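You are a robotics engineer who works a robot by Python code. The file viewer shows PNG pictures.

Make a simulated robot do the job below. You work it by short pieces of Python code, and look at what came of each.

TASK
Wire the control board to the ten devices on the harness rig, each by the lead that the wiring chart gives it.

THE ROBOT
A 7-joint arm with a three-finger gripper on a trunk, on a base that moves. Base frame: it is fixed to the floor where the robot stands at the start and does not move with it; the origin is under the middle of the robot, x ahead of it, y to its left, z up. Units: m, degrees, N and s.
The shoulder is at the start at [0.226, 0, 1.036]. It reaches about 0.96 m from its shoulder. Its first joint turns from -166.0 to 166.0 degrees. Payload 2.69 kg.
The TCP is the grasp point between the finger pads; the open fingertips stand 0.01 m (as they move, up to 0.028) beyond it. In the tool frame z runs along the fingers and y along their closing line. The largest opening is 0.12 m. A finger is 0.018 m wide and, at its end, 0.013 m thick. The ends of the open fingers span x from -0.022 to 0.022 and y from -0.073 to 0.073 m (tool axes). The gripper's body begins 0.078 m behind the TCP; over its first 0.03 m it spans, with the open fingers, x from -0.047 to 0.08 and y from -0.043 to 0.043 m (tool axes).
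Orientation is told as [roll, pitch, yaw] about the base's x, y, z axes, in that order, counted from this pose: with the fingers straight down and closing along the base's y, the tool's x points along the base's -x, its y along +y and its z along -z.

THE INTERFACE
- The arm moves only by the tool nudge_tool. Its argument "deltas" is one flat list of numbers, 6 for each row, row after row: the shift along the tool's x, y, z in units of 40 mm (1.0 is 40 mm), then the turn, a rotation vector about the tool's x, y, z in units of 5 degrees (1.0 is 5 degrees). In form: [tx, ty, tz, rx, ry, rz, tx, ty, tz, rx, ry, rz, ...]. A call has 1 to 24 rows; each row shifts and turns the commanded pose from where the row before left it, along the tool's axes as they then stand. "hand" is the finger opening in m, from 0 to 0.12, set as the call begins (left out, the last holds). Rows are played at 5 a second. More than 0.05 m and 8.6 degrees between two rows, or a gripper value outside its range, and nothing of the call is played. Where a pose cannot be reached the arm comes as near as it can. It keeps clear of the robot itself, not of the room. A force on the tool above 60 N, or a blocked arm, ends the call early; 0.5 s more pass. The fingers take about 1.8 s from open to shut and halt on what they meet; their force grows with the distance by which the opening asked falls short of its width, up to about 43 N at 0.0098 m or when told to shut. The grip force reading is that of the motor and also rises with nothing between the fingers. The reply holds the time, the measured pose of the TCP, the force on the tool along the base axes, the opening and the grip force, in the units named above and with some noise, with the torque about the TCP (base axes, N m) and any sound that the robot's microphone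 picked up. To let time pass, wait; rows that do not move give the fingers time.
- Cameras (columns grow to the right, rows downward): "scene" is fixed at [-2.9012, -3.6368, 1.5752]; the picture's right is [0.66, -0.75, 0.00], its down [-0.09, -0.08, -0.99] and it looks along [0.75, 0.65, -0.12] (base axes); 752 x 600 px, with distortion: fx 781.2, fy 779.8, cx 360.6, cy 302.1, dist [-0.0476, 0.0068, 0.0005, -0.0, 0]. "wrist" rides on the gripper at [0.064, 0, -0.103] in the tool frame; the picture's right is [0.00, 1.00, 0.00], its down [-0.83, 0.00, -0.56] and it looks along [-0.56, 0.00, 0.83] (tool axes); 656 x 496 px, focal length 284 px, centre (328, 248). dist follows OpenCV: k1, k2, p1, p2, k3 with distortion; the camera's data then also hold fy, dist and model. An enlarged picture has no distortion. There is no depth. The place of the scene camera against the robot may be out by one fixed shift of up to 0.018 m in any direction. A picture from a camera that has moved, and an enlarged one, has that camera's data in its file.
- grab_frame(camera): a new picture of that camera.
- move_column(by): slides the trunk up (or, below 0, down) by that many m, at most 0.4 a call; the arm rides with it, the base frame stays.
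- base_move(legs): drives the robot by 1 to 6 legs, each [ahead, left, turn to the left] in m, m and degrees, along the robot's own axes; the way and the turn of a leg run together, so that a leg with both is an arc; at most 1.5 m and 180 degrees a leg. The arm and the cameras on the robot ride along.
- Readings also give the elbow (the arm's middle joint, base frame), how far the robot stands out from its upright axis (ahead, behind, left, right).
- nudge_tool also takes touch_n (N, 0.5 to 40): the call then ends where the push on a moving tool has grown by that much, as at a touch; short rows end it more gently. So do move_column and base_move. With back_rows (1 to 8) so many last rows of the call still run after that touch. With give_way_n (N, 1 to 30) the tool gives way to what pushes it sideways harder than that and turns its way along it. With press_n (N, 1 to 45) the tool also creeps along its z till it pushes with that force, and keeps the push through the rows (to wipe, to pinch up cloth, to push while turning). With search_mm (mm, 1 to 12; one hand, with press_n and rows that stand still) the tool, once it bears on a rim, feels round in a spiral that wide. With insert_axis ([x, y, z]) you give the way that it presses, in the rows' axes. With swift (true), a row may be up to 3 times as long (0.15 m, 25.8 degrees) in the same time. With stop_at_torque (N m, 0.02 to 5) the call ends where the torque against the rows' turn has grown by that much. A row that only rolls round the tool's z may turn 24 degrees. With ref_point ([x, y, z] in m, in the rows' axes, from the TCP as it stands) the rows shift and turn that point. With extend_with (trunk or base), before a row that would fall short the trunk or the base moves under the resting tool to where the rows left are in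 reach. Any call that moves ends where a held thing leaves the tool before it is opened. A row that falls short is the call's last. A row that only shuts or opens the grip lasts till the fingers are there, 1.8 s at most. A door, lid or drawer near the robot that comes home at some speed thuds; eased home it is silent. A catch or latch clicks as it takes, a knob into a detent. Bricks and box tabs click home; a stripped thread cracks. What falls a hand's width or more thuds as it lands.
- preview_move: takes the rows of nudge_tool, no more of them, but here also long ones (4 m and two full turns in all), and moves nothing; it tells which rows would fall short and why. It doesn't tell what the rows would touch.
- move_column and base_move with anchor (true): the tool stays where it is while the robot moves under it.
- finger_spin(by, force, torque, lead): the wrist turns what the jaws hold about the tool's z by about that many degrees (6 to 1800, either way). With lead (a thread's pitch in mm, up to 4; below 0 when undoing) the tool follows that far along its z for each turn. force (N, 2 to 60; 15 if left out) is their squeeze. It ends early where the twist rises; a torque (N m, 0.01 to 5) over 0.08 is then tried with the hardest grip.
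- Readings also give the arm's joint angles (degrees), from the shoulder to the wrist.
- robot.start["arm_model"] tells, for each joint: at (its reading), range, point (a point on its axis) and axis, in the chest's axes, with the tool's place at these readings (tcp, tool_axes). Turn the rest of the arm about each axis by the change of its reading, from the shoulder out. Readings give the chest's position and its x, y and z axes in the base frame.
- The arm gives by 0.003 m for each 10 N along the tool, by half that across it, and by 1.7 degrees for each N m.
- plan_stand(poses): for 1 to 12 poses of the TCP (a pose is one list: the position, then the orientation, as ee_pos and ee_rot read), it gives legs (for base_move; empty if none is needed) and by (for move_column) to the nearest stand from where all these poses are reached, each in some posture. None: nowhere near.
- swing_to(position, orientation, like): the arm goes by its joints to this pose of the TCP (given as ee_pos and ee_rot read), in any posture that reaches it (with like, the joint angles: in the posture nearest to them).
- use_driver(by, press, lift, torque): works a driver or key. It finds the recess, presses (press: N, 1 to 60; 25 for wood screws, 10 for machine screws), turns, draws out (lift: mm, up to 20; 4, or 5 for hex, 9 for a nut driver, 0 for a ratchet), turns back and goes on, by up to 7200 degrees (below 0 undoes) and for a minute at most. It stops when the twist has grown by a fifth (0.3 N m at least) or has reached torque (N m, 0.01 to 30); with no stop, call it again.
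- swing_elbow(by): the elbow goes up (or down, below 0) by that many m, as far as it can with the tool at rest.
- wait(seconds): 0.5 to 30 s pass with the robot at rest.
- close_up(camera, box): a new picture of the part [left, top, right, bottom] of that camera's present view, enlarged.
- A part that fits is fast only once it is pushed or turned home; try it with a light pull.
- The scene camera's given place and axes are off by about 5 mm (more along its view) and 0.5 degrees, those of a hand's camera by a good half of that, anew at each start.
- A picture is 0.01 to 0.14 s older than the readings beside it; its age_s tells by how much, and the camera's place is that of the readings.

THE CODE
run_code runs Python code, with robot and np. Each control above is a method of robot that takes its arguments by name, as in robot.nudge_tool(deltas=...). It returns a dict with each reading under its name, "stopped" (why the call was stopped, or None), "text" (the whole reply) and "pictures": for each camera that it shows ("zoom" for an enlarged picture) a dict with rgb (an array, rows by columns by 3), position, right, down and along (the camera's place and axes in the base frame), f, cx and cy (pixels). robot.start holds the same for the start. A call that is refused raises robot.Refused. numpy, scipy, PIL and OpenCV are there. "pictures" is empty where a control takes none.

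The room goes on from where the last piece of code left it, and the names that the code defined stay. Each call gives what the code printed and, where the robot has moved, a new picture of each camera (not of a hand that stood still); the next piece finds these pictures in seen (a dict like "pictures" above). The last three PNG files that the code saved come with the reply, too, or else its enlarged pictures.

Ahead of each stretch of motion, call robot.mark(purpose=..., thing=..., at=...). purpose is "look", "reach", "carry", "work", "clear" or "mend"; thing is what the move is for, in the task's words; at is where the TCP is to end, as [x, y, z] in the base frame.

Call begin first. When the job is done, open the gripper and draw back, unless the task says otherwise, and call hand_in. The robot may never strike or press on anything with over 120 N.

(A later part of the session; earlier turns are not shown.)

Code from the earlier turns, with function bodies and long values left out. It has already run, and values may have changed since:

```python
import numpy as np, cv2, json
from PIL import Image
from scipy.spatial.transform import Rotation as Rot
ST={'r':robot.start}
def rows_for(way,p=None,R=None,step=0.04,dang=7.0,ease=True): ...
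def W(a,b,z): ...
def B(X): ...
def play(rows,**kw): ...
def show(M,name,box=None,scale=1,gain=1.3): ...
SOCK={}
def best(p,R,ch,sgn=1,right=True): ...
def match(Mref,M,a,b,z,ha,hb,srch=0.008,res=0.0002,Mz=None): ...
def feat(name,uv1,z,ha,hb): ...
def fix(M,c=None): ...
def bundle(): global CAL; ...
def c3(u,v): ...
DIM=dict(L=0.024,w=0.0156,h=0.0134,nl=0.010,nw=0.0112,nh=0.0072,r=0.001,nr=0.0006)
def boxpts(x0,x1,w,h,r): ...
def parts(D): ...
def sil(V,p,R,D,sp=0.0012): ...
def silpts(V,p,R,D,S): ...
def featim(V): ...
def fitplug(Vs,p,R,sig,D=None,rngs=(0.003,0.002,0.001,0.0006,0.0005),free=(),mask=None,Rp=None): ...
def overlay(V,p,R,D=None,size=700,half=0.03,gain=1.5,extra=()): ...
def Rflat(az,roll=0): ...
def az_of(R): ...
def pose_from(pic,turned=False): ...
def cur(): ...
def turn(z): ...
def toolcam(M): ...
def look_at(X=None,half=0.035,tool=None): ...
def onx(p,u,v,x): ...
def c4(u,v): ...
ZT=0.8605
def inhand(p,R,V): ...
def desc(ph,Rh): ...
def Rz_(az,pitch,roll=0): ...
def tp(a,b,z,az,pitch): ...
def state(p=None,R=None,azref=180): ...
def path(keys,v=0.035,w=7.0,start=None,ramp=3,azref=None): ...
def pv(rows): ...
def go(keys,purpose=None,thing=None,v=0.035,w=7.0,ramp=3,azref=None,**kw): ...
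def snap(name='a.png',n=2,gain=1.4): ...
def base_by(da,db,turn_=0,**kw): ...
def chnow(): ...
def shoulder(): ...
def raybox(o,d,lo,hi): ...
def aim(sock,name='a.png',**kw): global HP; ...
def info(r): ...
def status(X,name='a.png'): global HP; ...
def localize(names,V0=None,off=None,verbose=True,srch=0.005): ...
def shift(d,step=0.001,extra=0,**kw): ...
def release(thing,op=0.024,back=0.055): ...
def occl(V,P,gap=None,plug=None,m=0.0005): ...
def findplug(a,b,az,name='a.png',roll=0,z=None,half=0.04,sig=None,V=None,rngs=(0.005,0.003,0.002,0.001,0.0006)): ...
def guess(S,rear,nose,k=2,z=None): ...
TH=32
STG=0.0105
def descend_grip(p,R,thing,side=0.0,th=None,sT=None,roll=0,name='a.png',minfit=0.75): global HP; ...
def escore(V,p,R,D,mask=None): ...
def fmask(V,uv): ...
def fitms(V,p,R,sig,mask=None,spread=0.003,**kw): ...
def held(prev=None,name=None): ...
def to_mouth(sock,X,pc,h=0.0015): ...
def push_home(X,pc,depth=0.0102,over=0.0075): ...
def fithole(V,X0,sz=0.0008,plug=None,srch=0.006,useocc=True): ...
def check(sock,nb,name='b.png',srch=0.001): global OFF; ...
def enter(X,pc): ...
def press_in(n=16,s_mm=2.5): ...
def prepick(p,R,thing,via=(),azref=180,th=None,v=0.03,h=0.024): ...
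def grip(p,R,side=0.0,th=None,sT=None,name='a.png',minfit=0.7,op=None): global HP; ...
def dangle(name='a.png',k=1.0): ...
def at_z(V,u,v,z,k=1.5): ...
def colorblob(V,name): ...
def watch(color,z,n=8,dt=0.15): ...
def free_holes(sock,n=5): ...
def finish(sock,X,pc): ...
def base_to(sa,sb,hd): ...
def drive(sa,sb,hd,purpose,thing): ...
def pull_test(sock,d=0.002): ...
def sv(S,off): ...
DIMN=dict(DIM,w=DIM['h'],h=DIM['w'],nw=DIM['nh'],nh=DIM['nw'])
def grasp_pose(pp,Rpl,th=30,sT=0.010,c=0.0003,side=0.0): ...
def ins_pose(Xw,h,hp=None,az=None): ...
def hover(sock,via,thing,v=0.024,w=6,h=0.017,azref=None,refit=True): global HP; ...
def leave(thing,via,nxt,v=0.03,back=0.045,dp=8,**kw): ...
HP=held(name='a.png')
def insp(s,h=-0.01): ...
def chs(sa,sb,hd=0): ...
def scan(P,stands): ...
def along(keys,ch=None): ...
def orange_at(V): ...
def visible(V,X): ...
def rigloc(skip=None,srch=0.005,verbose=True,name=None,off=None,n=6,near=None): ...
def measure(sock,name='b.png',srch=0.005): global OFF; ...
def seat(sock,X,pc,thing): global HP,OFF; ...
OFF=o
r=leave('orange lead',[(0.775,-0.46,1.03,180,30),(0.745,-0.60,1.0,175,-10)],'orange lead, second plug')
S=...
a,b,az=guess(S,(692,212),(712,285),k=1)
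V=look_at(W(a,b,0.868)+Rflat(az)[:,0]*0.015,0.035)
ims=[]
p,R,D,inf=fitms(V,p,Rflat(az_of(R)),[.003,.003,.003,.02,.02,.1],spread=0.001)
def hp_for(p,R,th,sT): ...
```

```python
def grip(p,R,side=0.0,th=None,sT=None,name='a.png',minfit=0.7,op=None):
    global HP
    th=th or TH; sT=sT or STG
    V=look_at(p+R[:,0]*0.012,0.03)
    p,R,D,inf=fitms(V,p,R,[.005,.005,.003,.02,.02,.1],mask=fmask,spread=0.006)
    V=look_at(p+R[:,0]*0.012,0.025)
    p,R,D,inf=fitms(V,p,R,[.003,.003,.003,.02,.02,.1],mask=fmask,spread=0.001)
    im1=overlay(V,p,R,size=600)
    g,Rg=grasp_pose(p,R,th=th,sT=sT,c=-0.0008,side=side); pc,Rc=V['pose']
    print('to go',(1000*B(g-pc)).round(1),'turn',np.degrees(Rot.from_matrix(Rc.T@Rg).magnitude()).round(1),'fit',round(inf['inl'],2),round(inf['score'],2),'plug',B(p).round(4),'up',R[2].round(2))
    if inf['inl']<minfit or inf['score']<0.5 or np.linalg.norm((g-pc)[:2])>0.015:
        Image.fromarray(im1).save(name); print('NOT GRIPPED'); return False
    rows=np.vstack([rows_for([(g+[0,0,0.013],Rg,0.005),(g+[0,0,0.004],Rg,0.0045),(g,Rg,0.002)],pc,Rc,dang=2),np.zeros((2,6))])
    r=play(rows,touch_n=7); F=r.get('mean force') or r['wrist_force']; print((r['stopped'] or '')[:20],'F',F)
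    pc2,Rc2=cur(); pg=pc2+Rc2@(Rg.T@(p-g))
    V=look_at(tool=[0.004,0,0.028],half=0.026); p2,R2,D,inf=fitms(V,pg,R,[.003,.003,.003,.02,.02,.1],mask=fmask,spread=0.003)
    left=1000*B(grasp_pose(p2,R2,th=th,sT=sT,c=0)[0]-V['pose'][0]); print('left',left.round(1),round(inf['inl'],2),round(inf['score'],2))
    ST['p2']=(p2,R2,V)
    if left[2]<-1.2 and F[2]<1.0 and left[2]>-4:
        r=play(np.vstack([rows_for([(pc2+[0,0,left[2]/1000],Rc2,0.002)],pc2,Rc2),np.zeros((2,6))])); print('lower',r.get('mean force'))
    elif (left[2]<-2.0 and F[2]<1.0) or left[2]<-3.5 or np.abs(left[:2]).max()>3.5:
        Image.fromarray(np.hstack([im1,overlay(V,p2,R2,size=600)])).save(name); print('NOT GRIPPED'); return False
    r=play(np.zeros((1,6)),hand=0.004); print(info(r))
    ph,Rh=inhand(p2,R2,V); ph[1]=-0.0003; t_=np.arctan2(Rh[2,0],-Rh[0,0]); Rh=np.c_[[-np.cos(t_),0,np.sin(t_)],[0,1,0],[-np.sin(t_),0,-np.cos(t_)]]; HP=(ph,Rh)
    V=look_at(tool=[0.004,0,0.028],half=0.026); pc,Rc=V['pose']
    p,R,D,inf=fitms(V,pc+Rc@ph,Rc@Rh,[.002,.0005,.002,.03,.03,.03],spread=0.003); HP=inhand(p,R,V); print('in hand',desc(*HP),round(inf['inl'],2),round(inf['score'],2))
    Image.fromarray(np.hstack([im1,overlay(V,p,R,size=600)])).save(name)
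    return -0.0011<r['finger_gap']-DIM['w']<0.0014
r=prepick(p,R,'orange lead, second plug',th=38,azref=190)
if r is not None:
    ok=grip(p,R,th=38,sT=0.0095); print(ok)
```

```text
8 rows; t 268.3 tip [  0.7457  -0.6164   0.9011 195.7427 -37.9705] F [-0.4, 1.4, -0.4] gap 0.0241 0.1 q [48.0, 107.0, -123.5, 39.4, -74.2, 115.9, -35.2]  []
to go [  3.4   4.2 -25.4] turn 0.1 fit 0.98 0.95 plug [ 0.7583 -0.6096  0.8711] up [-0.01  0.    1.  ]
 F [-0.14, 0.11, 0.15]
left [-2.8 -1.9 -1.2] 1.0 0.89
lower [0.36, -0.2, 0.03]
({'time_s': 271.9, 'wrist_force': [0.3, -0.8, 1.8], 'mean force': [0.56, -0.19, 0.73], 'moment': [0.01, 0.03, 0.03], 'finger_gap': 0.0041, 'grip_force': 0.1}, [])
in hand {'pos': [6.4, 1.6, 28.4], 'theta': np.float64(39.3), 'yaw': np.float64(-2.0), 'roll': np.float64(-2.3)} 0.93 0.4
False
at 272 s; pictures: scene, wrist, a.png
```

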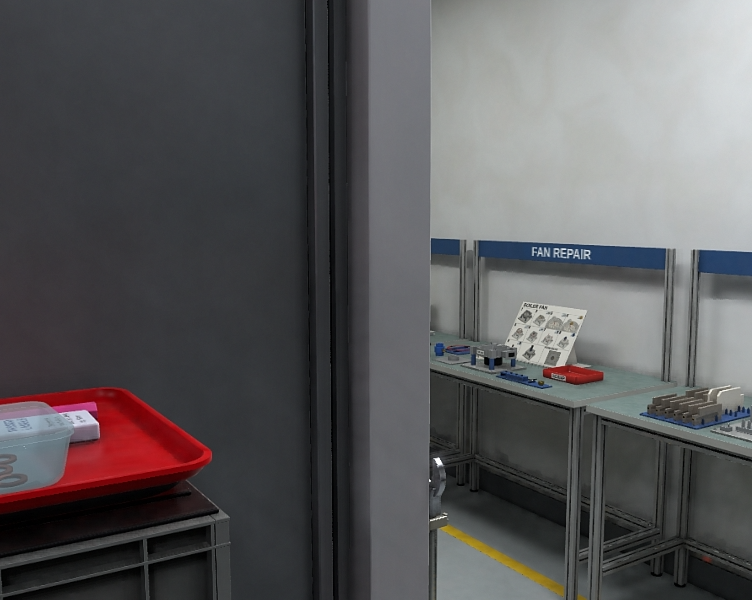

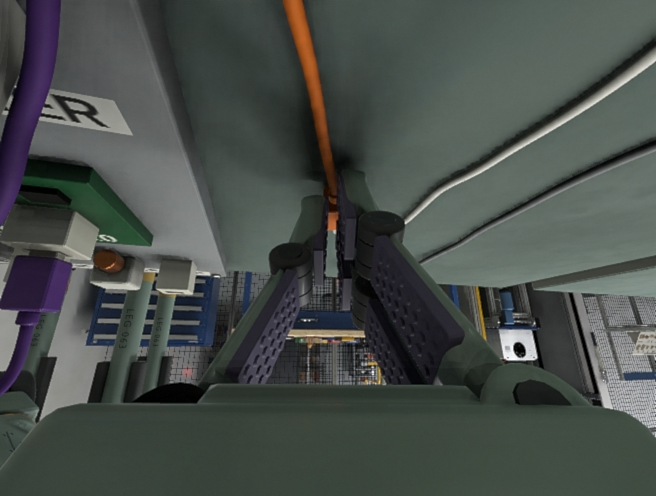

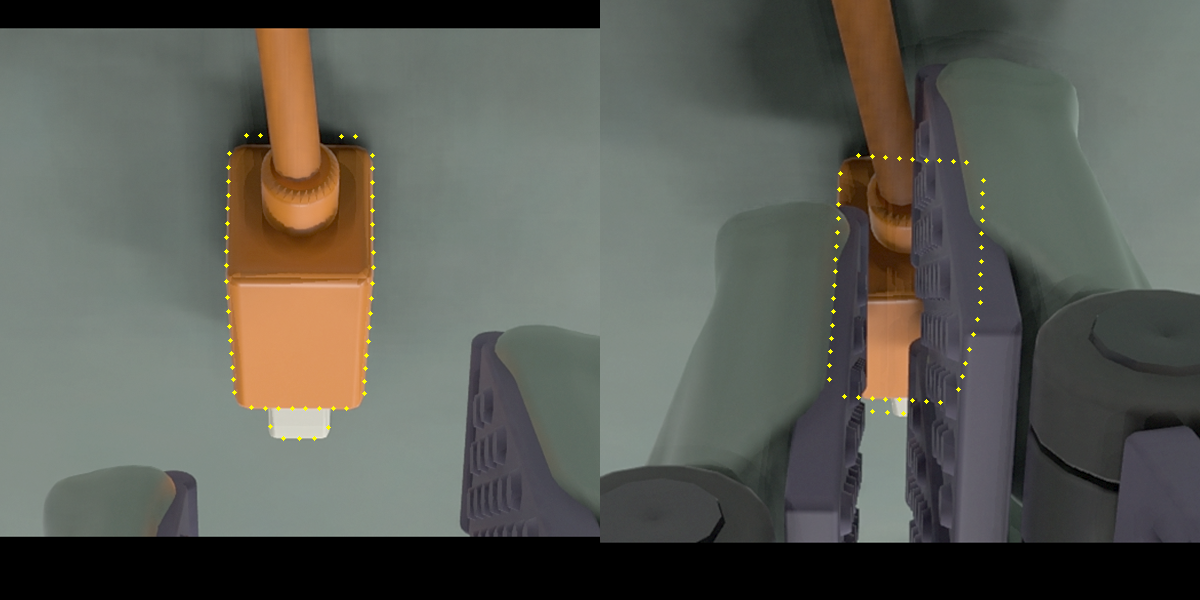

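```python
p2,R2,V2=ST['p2']; print(B(p2),desc(*inhand(p2,R2,V2)),state(),ST['r']['joint angles'])
pc,Rc=cur(); print('tip corner',B(pc+Rc@np.array([0.022,0,0.028])),ZT)
V3=look_at(tool=[0.004,0,0.028],half=0.026)
pp,RR,DD,inf=fitplug([V,V2],p2,R2,[.01,.01,.01,.03,.03,.1],mask=None,rngs=(0.002,0.001,0.0006,0.0005),free=('L','w','h')); print(B(pp),{k:round(float(v),4) for k,v in DD.items()},inf['inl'])
Image.fromarray(np.hstack([overlay(V2,p2,R2,size=700),overlay(V3,p2,R2,size=700)])).save('a.png')
S2=snap('b.png',n=4)
```

```text
[ 0.75708852 -0.6117872   0.87048227] {'pos': [8.7, 1.1, 29.1], 'theta': np.float64(39.5), 'yaw': np.float64(0.0), 'roll': np.float64(-0.1)} [  0.75197688  -0.61293582   0.8764947  195.56393192 -37.85287541] [47.7, 105.1, -123.5, 40.0, -74.4, 114.3, -33.3]
tip corner [ 0.76871088 -0.60827496  0.8629947 ] 0.8605
[ 0.75941336 -0.6105      0.87154955] {'L': 0.0288, 'w': 0.014, 'h': 0.0139, 'nl': 0.0101, 'nw': 0.0063, 'nh': 0.0109, 'r': 0.001, 'nr': 0.0006} 0.9270833333333334
at 272 s; pictures: a.png, b.png
```

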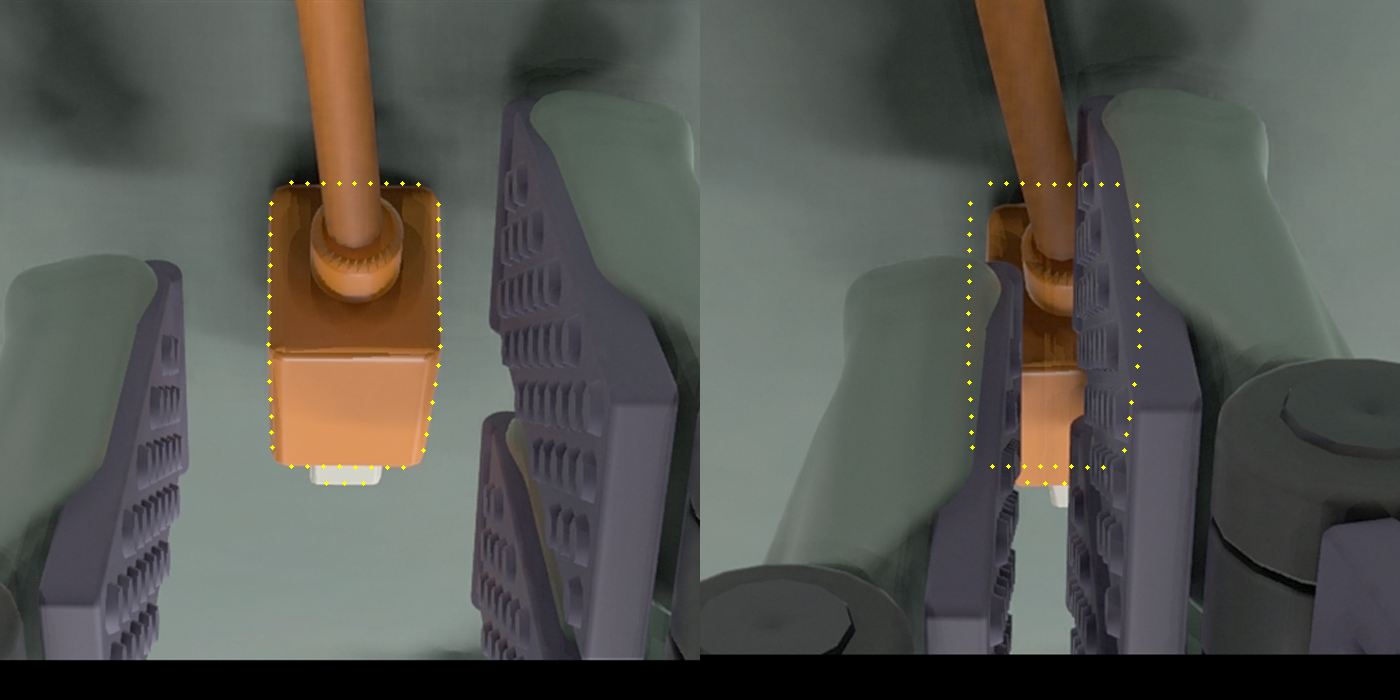

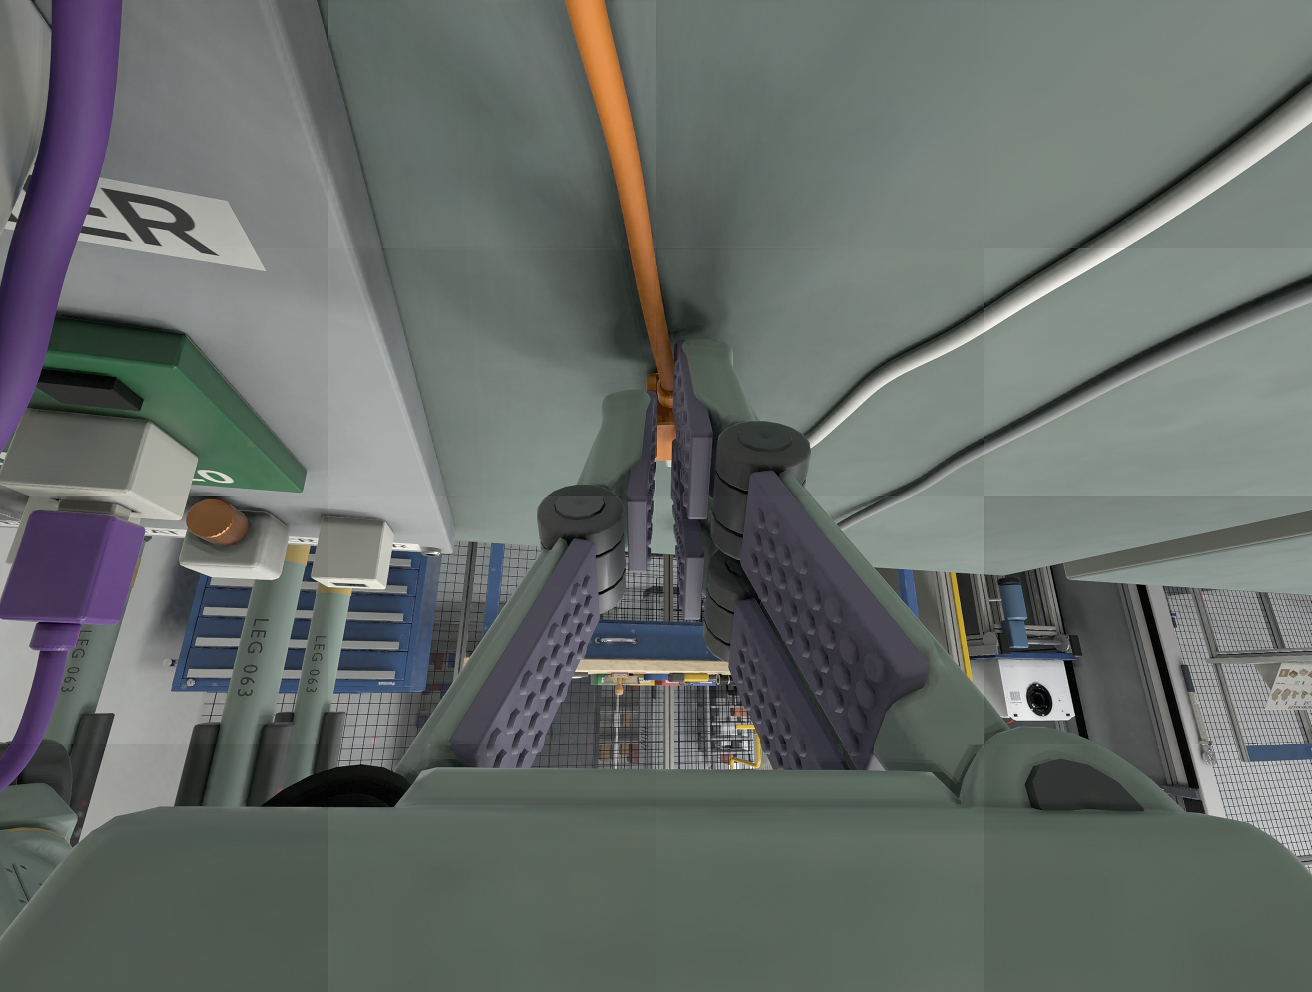

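```python
Vx=look_at(W(*(SOCK['X10']+OFF))+[0,0,0.008],0.025); show(Vx,'b.png',gain=1.5)
pc,Rc=cur(); nz=Rflat(196)[:,0]; g=pc+nz*0.006+Rc[:,1]*0.002
robot.mark(purpose='mend',thing='orange lead, second plug',at=(g-[0,0,0.004]).round(4).tolist())
r=play(np.zeros((1,6)),hand=0.024)
rows=np.vstack([rows_for([(g-[0,0,0.001],Rc,0.003),(g-[0,0,0.008],Rc,0.001)],pc,Rc),np.zeros((2,6))])
r=play(rows,touch_n=2.5); print(info(r),state(),r['joint angles'])
V4=look_at(tool=[0.004,0,0.028],half=0.026); p4,R4,D,inf=fitms(V4,p2+nz*0.002,R2,[.003,.003,.003,.02,.02,.1],mask=fmask,spread=0.003); print(B(p4),desc(*inhand(p4,R4,V4)),inf['inl'],inf['score'])
Image.fromarray(overlay(V4,p4,R4,size=700)).save('a.png')
```

```text
({'time_s': 273.8, 'wrist_force': [-0.3, -0.6, -0.4], 'moment': [0.01, -0.03, 0.01], 'finger_gap': 0.024, 'grip_force': 0.0, 'stopped': "stopped in row 2: the force on the tool changed by as much as was asked; the commanded pose now lies on the row's line, as far along as the tool got"}, ["stopped in row 2: the force on the tool changed by as much as was asked; the commanded pose now lies on the row's line, as far along as the tool got"]) [  0.74993815  -0.61436664   0.87627274 195.73755145 -37.93127535] [47.9, 105.2, -123.5, 40.5, -74.4, 114.1, -33.1]
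[ 0.75556376 -0.61480959  0.87192838] {'pos': [6.8, 2.0, 28.2], 'theta': np.float64(38.1), 'yaw': np.float64(1.4), 'roll': np.float64(-0.3)} 0.9387755102040817 0.9123318195343018
at 274 s; pictures: scene, wrist, b.png, a.png
```

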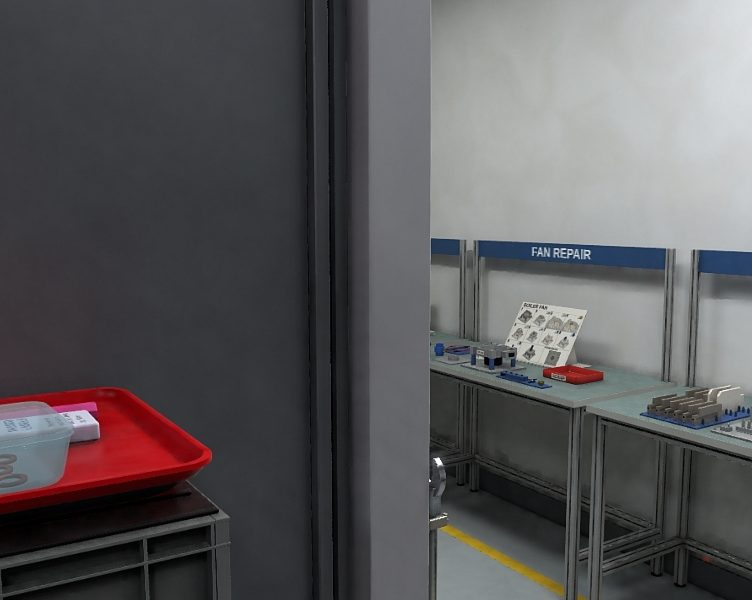

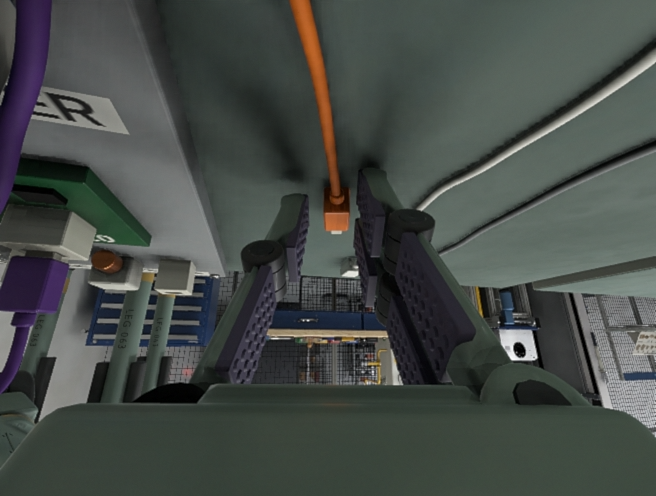

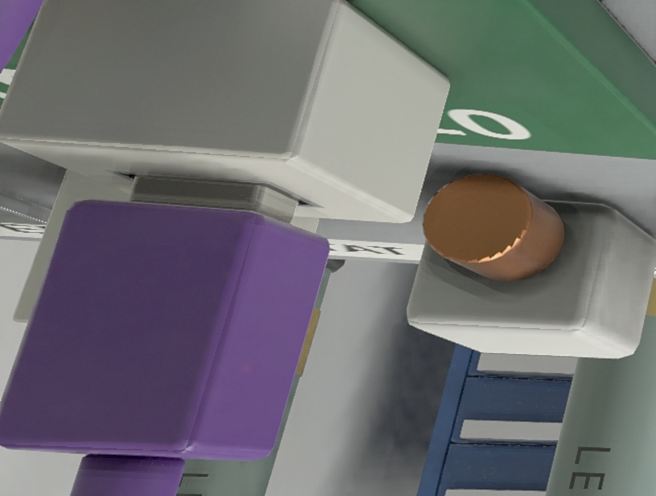

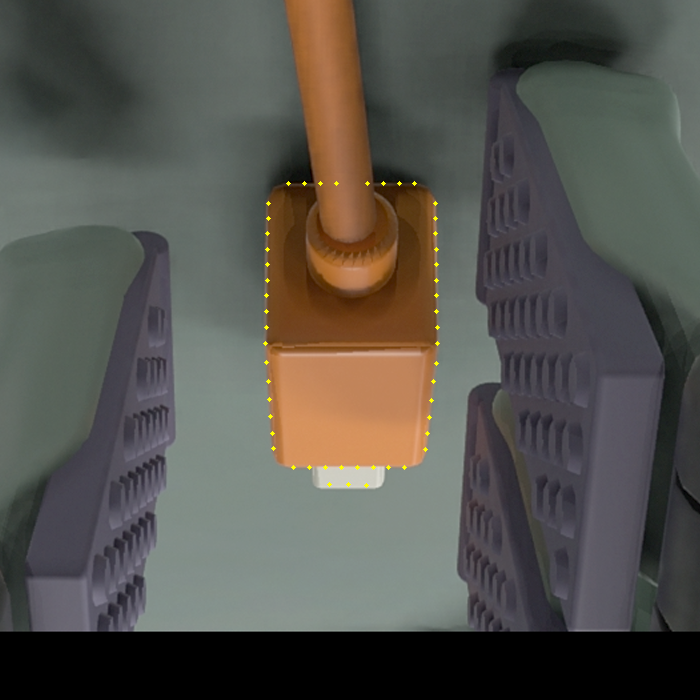

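```python
pc,Rc=cur(); g=pc+nz*0.0045+Rc[:,1]*0.002
rows=np.vstack([rows_for([(g-[0,0,0.0005],Rc,0.0017),(g-[0,0,0.005],Rc,0.0009)],pc,Rc),np.zeros((2,6))])
r=play(rows,touch_n=5); print(info(r),state(),r['joint angles'])
V4=look_at(tool=[0.004,0,0.028],half=0.026); p4,R4,D,inf=fitms(V4,p4,R4,[.003,.003,.003,.02,.02,.1],mask=fmask,spread=0.003); print(B(p4),desc(*inhand(p4,R4,V4)),inf['inl'],inf['score'])
Image.fromarray(overlay(V4,p4,R4,size=700)).save('a.png')
```

```text
({'time_s': 275.6, 'wrist_force': [0.8, -0.2, -0.3], 'moment': [0.0, 0.02, 0.0], 'finger_gap': 0.024, 'grip_force': 0.0, 'stopped': "stopped in row 7: the force on the tool changed by as much as was asked; the commanded pose now lies on the row's line, as far along as the tool got"}, ["stopped in row 7: the force on the tool changed by as much as was asked; the commanded pose now lies on the row's line, as far along as the tool got"]) [  0.74640949  -0.61604407   0.875837   195.60085343 -38.00123206] [48.6, 105.4, -123.4, 41.2, -74.4, 114.0, -33.2]
[ 0.75482375 -0.61328871  0.87080645] {'pos': [10.1, -0.4, 26.5], 'theta': np.float64(37.5), 'yaw': np.float64(1.4), 'roll': np.float64(-0.1)} 1.0 0.9170355200767517
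at 276 s; pictures: scene, wrist, a.png
```

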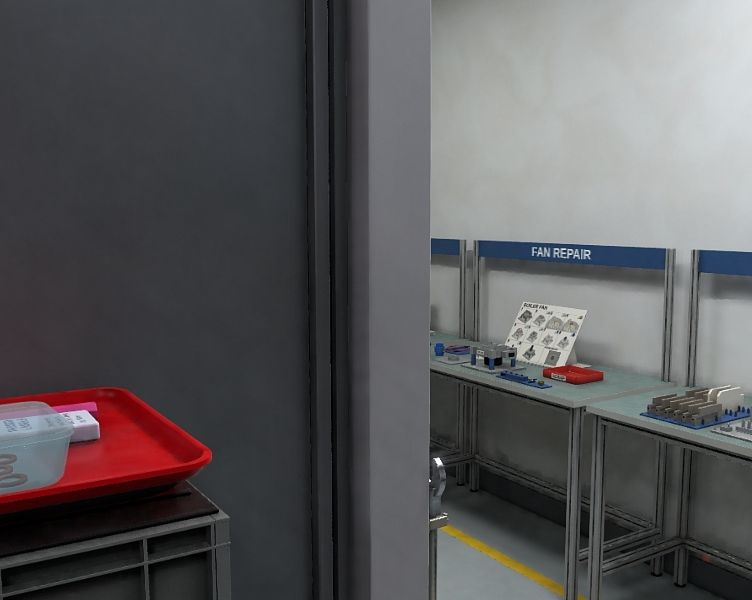

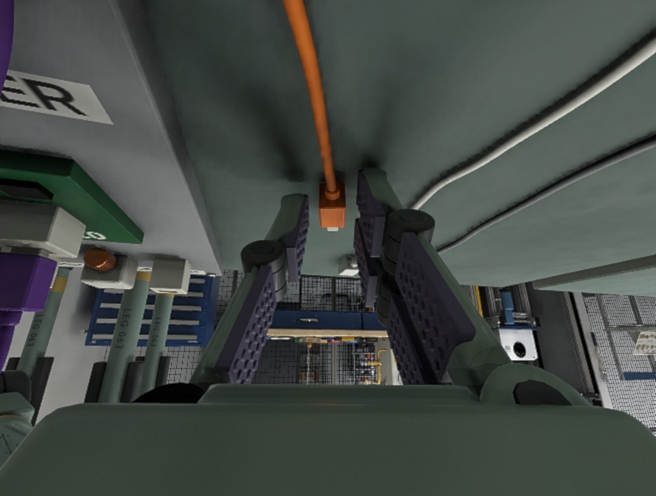

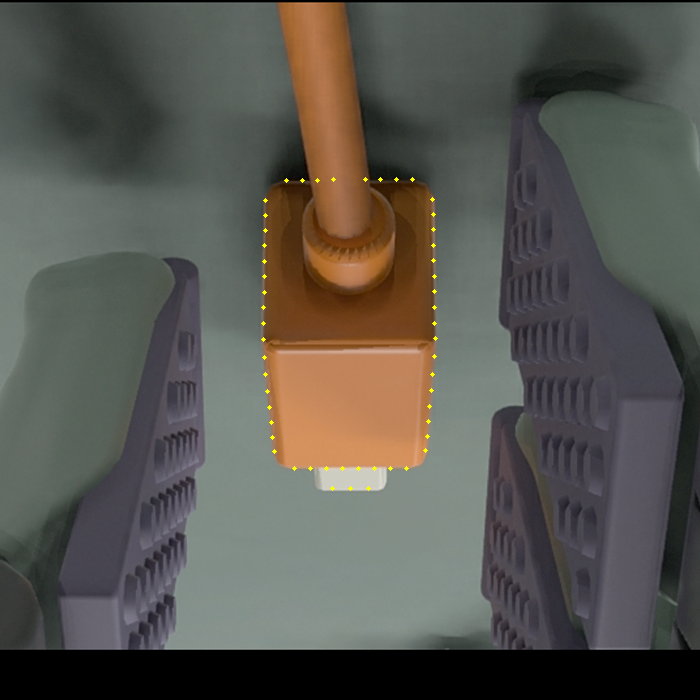

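```python
pc,Rc=cur(); r=play(rows_for([(pc+nz*0.0016,Rc,0.0008)],pc,Rc))
V4=look_at(tool=[0.004,0,0.028],half=0.026); p4,R4,D,inf=fitms(V4,p4,R4,[.003,.003,.003,.02,.02,.1],mask=fmask,spread=0.003); print(desc(*inhand(p4,R4,V4)),inf['inl'],inf['score'])
ph,Rh=inhand(p4,R4,V4)
r=play(np.zeros((1,6)),hand=0.004); print(info(r))
ph[1]=-0.0003; HP=(ph,Rh); HP=held(name='a.png')
```

```text
{'pos': [12.3, -0.5, 26.9], 'theta': np.float64(37.2), 'yaw': np.float64(1.4), 'roll': np.float64(-0.0)} 1.0 0.9498909115791321
({'time_s': 277.2, 'wrist_force': [-0.4, -0.7, 0.4], 'mean force': [-0.16, 0.07, 0.15], 'moment': [0.01, -0.04, 0.0], 'finger_gap': 0.0139, 'grip_force': 39.5}, [])
in hand {'pos': [11.9, -0.3, 27.6], 'theta': np.float64(36.9), 'yaw': np.float64(1.0), 'roll': np.float64(-0.2)} 0.96 0.95
at 277 s; pictures: scene, wrist, a.png
```

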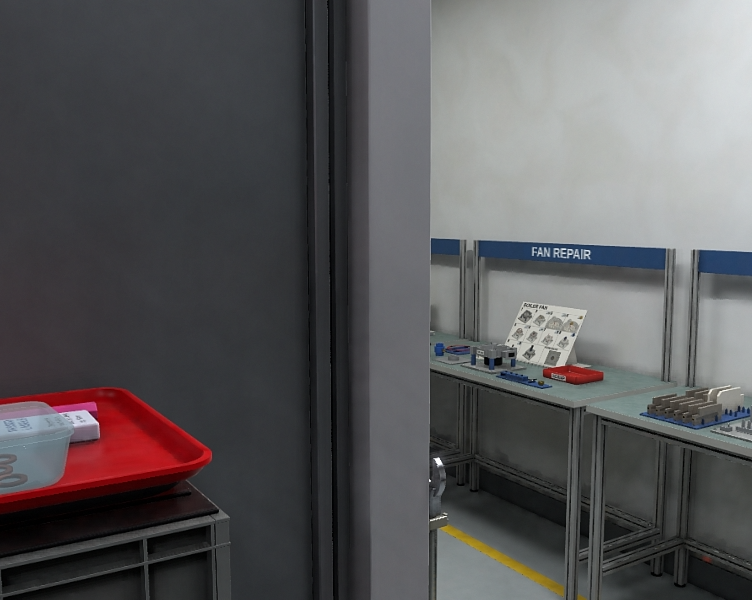

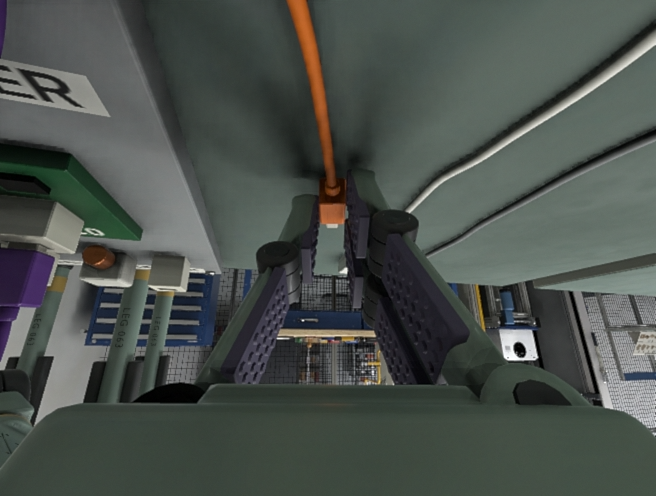

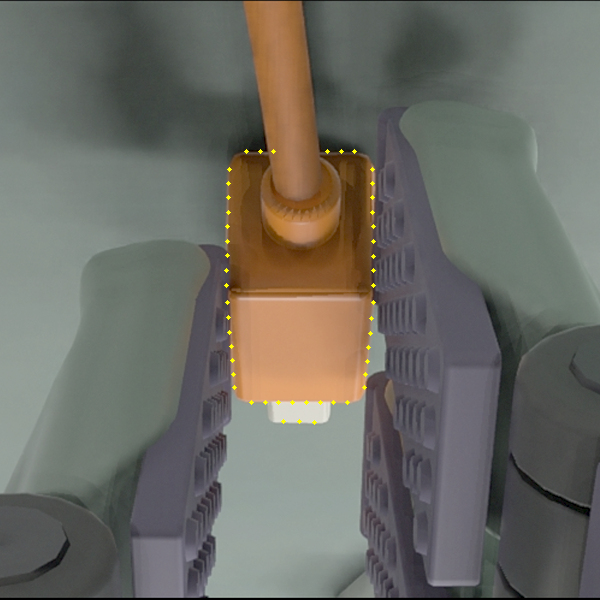

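```python
AZ=90
K=[(0.752,-0.613,0.92,194,-30),(0.775,-0.59,1.03,178,0),(0.775,-0.54,1.17,145,35)]
along(K)
ch2=chs(0.37,0.10); g,Rg=ins_pose(W(*(SOCK['X5']+OFF)),0.017); k=state(g,Rg,90); print(k)
along([(0.835,-0.23,1.17,145,35),(0.78,-0.2,1.10,110,48),(0.73,-0.23,1.02,95,53),tuple(k.round(3))],ch2)
r=go(K,'carry','orange lead, second plug to X5',v=0.028,w=6,azref=180)
S=snap('a.png',n=2); SA=S
```

```text
(0.752, -0.613, 0.92, 194, -30) 1 [54, 110, -116, 45, -73, 114, -31]
(0.775, -0.59, 1.03, 178, 0) 4 [72, 108, -75, 61, -80, 111, -4]
(0.775, -0.54, 1.17, 145, 35) 8 [81, 105, -49, 93, -99, 106, 45]
[ 0.71910895 -0.26820149  0.93995008 90.9        53.14191486]
(0.835, -0.23, 1.17, 145, 35) 8 [81, 105, -49, 93, -99, 107, 46]
(0.78, -0.2, 1.1, 110, 48) 0 [84, 110, -62, 117, -108, 115, 95]
(0.73, -0.23, 1.02, 95, 53) 0 [88, 113, -77, 126, -110, 115, 116]
(np.float64(0.719), np.float64(-0.268), np.float64(0.94), np.float64(90.9), np.float64(53.142)) 3 [89, 107, -88, 127, -120, 112, 120]
NOT RUN 18 would fall short: row 9 (row 9: the arm would meet the robot's body; short by 0.015 m and 5.0 degrees; another posture of the arm reaches the last pose; with extend_with the robot looks for a place from which the rows are in reach)
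at 277 s; pictures: scene, wrist, a.png
```

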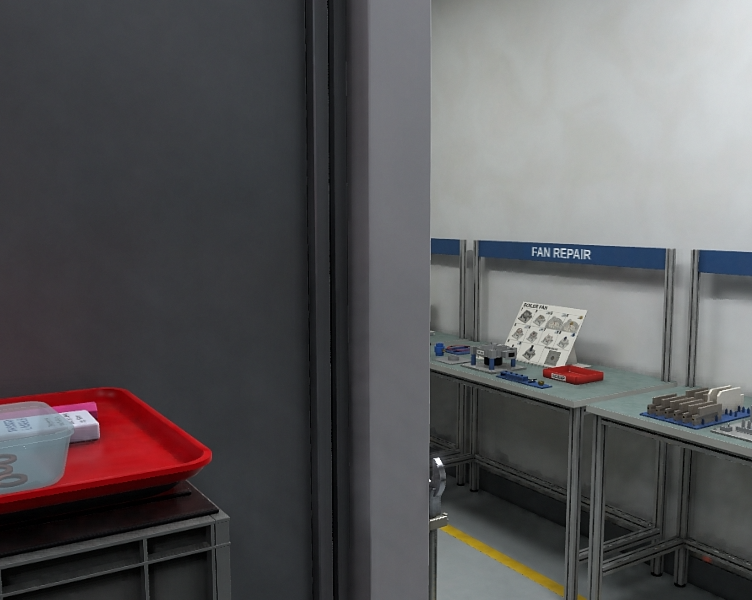

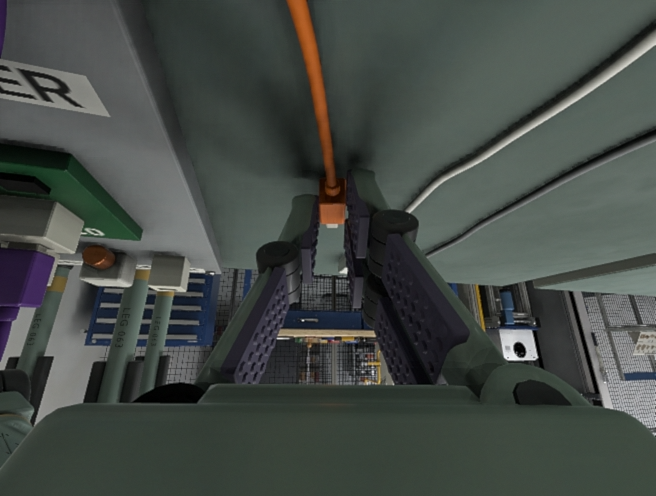

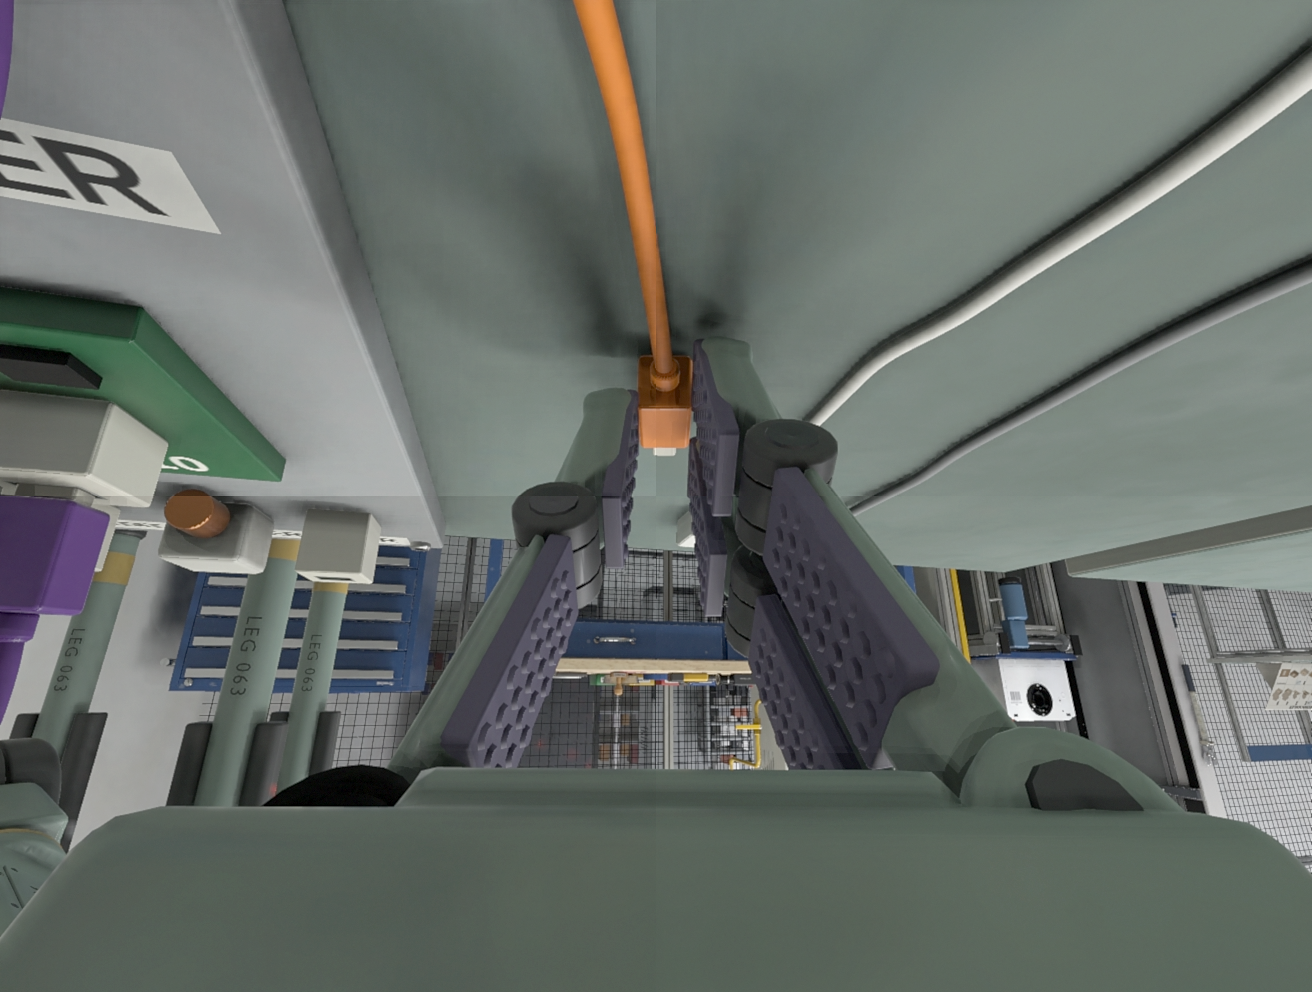

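```python
PP={'hi':tp(0.74,-0.22,1.04,100,56),'hov':ins_pose(W(*(SOCK['X5']+OFF)),0.035),'in':ins_pose(W(*(SOCK['X5']+OFF)),-0.012)}
scan(PP,[(0.37,0.1,0),(0.37,0.14,0),(0.3,0.12,0),(0.25,0.12,0),(0.2,0.12,0),(0.4,0.14,0)])
for K in ([(0.752,-0.613,0.91,194,-28),(0.768,-0.60,0.97,185,0),(0.785,-0.575,1.06,170,28),(0.78,-0.54,1.16,150,48)],):
    along(K); print(pv(path(K,0.028,6,azref=180)[0]))
```

```text
(0.37, 0.1, 0) [('hi', 0, [88, 113, -74, 128, -113, 115, 112]), ('hov', 2, [90, 107, -85, 126, -118, 113, 118]), ('in', 4, [89, 105, -92, 128, -122, 111, 123])]
(0.37, 0.14, 0) [('hi', 2, [91, 110, -74, 125, -118, 113, 105]), ('hov', 5, [93, 108, -87, 123, -120, 107, 114]), ('in', 6, [92, 102, -91, 124, -127, 109, 115])]
(0.3, 0.12, 0) [('hi', 1, [79, 110, -79, 115, -120, 114, 106]), ('hov', 5, [81, 108, -90, 112, -120, 109, 114]), ('in', 7, [80, 106, -95, 114, -123, 107, 119])]
(0.25, 0.12, 0) [('hi', 2, [71, 111, -83, 105, -122, 111, 104]), ('hov', 5, [73, 108, -93, 103, -121, 107, 112]), ('in', 8, [72, 105, -97, 104, -123, 105, 116])]
(0.2, 0.12, 0) [('hi', 3, [64, 107, -83, 95, -127, 112, 99]), ('hov', 7, [66, 104, -92, 92, -126, 108, 107]), ('in', 9, [65, 101, -96, 93, -128, 106, 111])]
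(0.4, 0.14, 0) [('hi', 1, [96, 109, -71, 130, -117, 114, 105]), ('hov', 5, [98, 108, -85, 128, -120, 108, 114]), ('in', 6, [97, 107, -92, 129, -124, 105, 118])]
(0.752, -0.613, 0.91, 194, -28) 3 [56, 110, -115, 49, -72, 111, -29]
(0.768, -0.6, 0.97, 185, 0) 9 [76, 103, -77, 68, -82, 106, -10]
(0.785, -0.575, 1.06, 170, 28) 18 [86, 95, -56, 90, -92, 97, 15]
(0.78, -0.54, 1.16, 150, 48) 15 [85, 95, -46, 107, -110, 100, 44]
every row is in reach
at 277 s; pictures: scene, wrist
```

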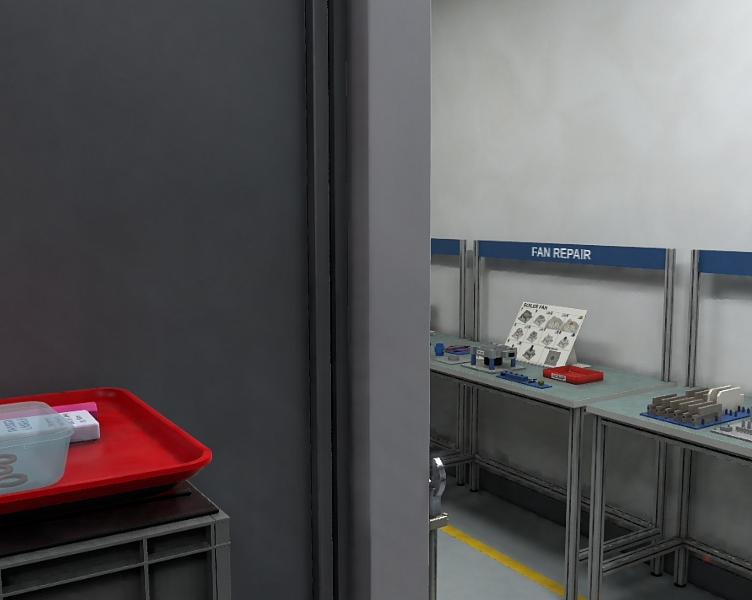

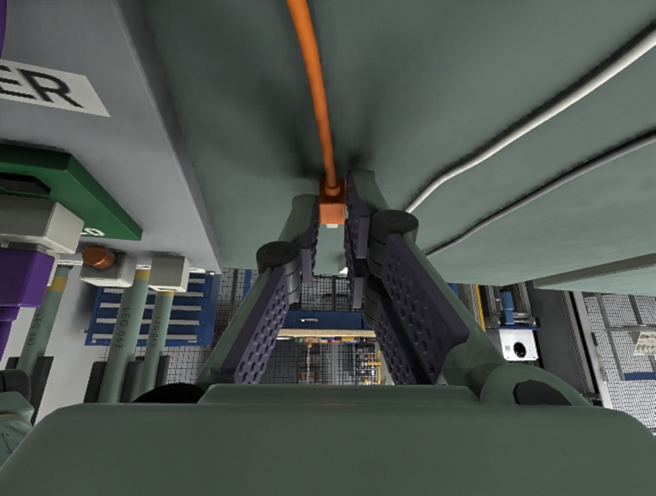

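```python
def rel(keys,sa,sb):
    s=shoulder(); return [(k[0]-(sa-s[0]),k[1]-(sb-s[1]))+tuple(k[2:]) for k in keys]
kf=state(*ins_pose(W(*(SOCK['X5']+OFF)),-0.012),90); kh=state(*ins_pose(W(*(SOCK['X5']+OFF)),0.035),90)
K=[(0.752,-0.613,0.91,194,-28),(0.768,-0.60,0.97,185,0),(0.78,-0.58,1.06,170,28),(0.765,-0.555,1.16,150,48)]
K4=[(0.775,-0.215,1.09,118,54),(0.73,-0.245,1.0,97,55),tuple(kh),tuple(kf)]
for st in((0.37,0.12),(0.3,0.12),(0.37,0.14)):
    print(st,pv(path(K+rel(K4,*st),0.028,6,azref=180)[0]))
r=go(K,'carry','orange lead, second plug to X5',v=0.028,w=6,azref=180)
S=snap('a.png',n=2); SA=S
```

```text
(0.37, 0.12) every row is in reach
(0.3, 0.12) every row is in reach
(0.37, 0.14) every row is in reach
19 rows; t 281.5 tip [  0.7631  -0.5541   1.1598 149.9911  48.2534] F [0.6, -0.2, -0.1] gap 0.0139 39.5 q [100.3, 110.4, -57.2, 107.6, -93.8, 78.8, 46.1]  []
at 281 s; pictures: scene, wrist, a.png
```

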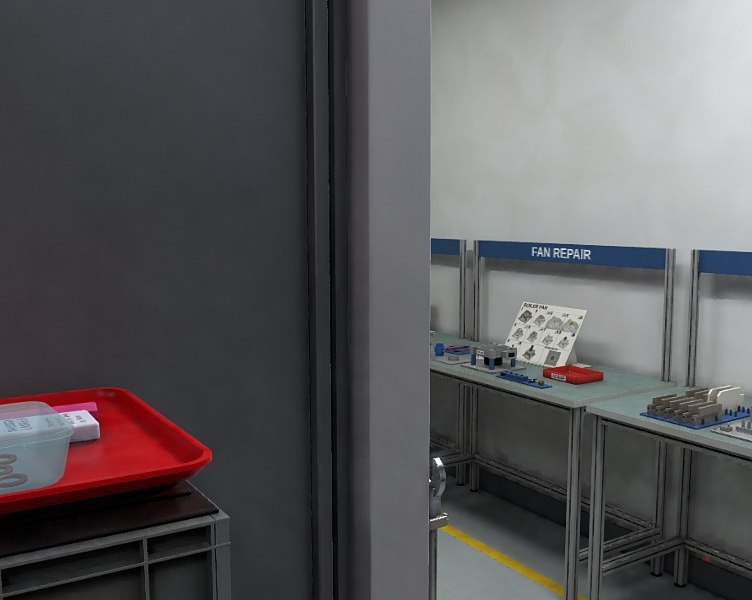

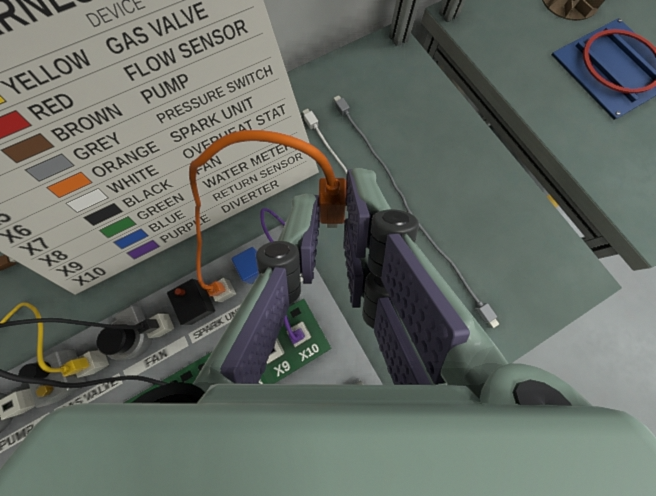

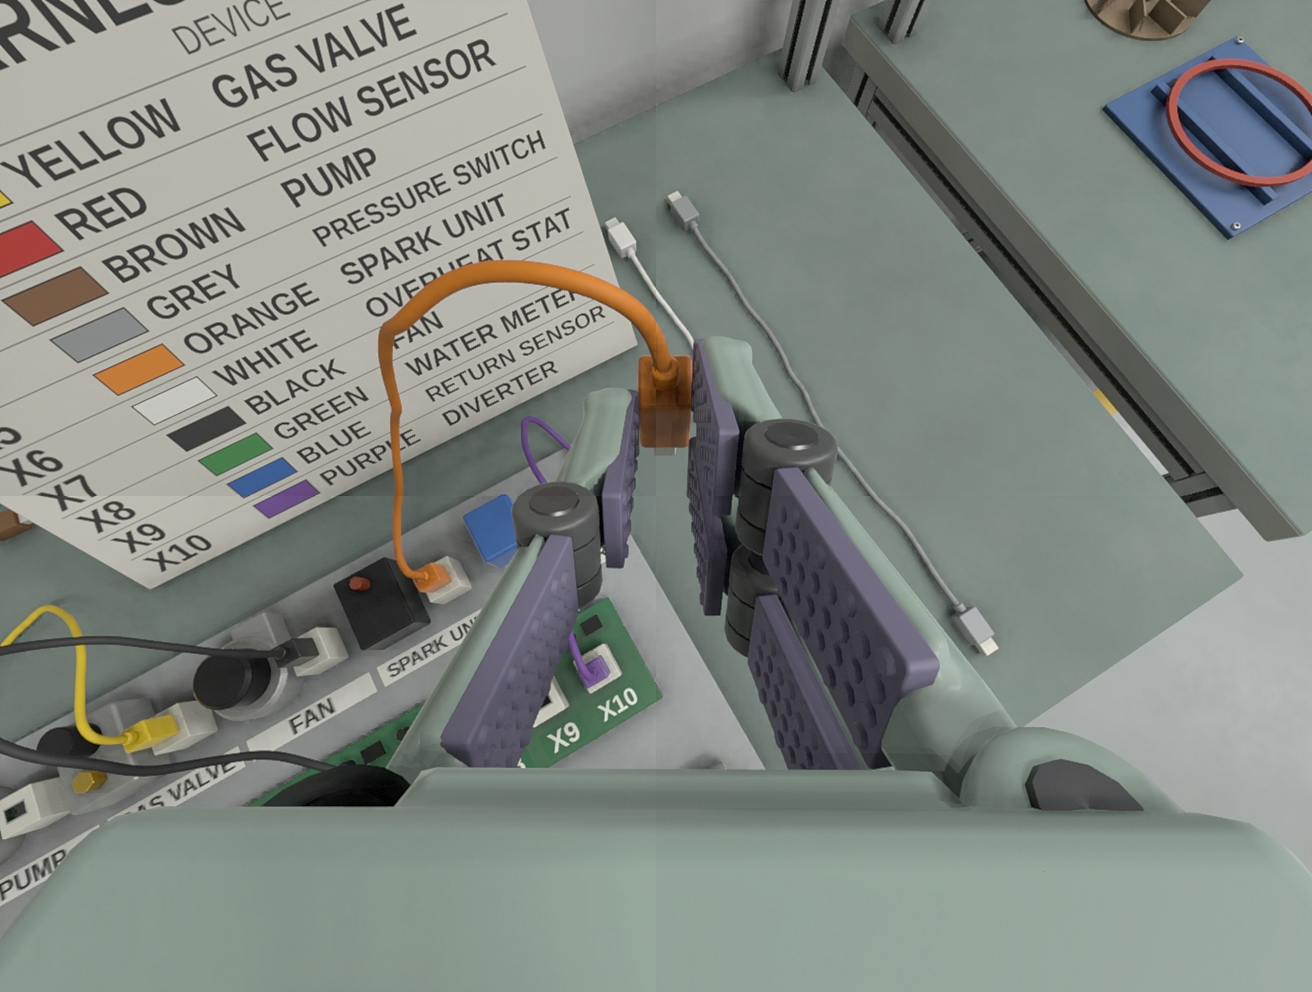

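```python
r=drive(0.37,0.12,0,'carry','orange lead, second plug to X5')
S=snap('a.png',n=2); SB=S
```

```text
base [0.1714, 0.0705, -17.2] t 285.2 shoulder [0.366 0.121 1.037] tip [  0.8241  -0.2225   1.1602 150.5937  48.2587]
at 286 s; pictures: scene, wrist, a.png
```

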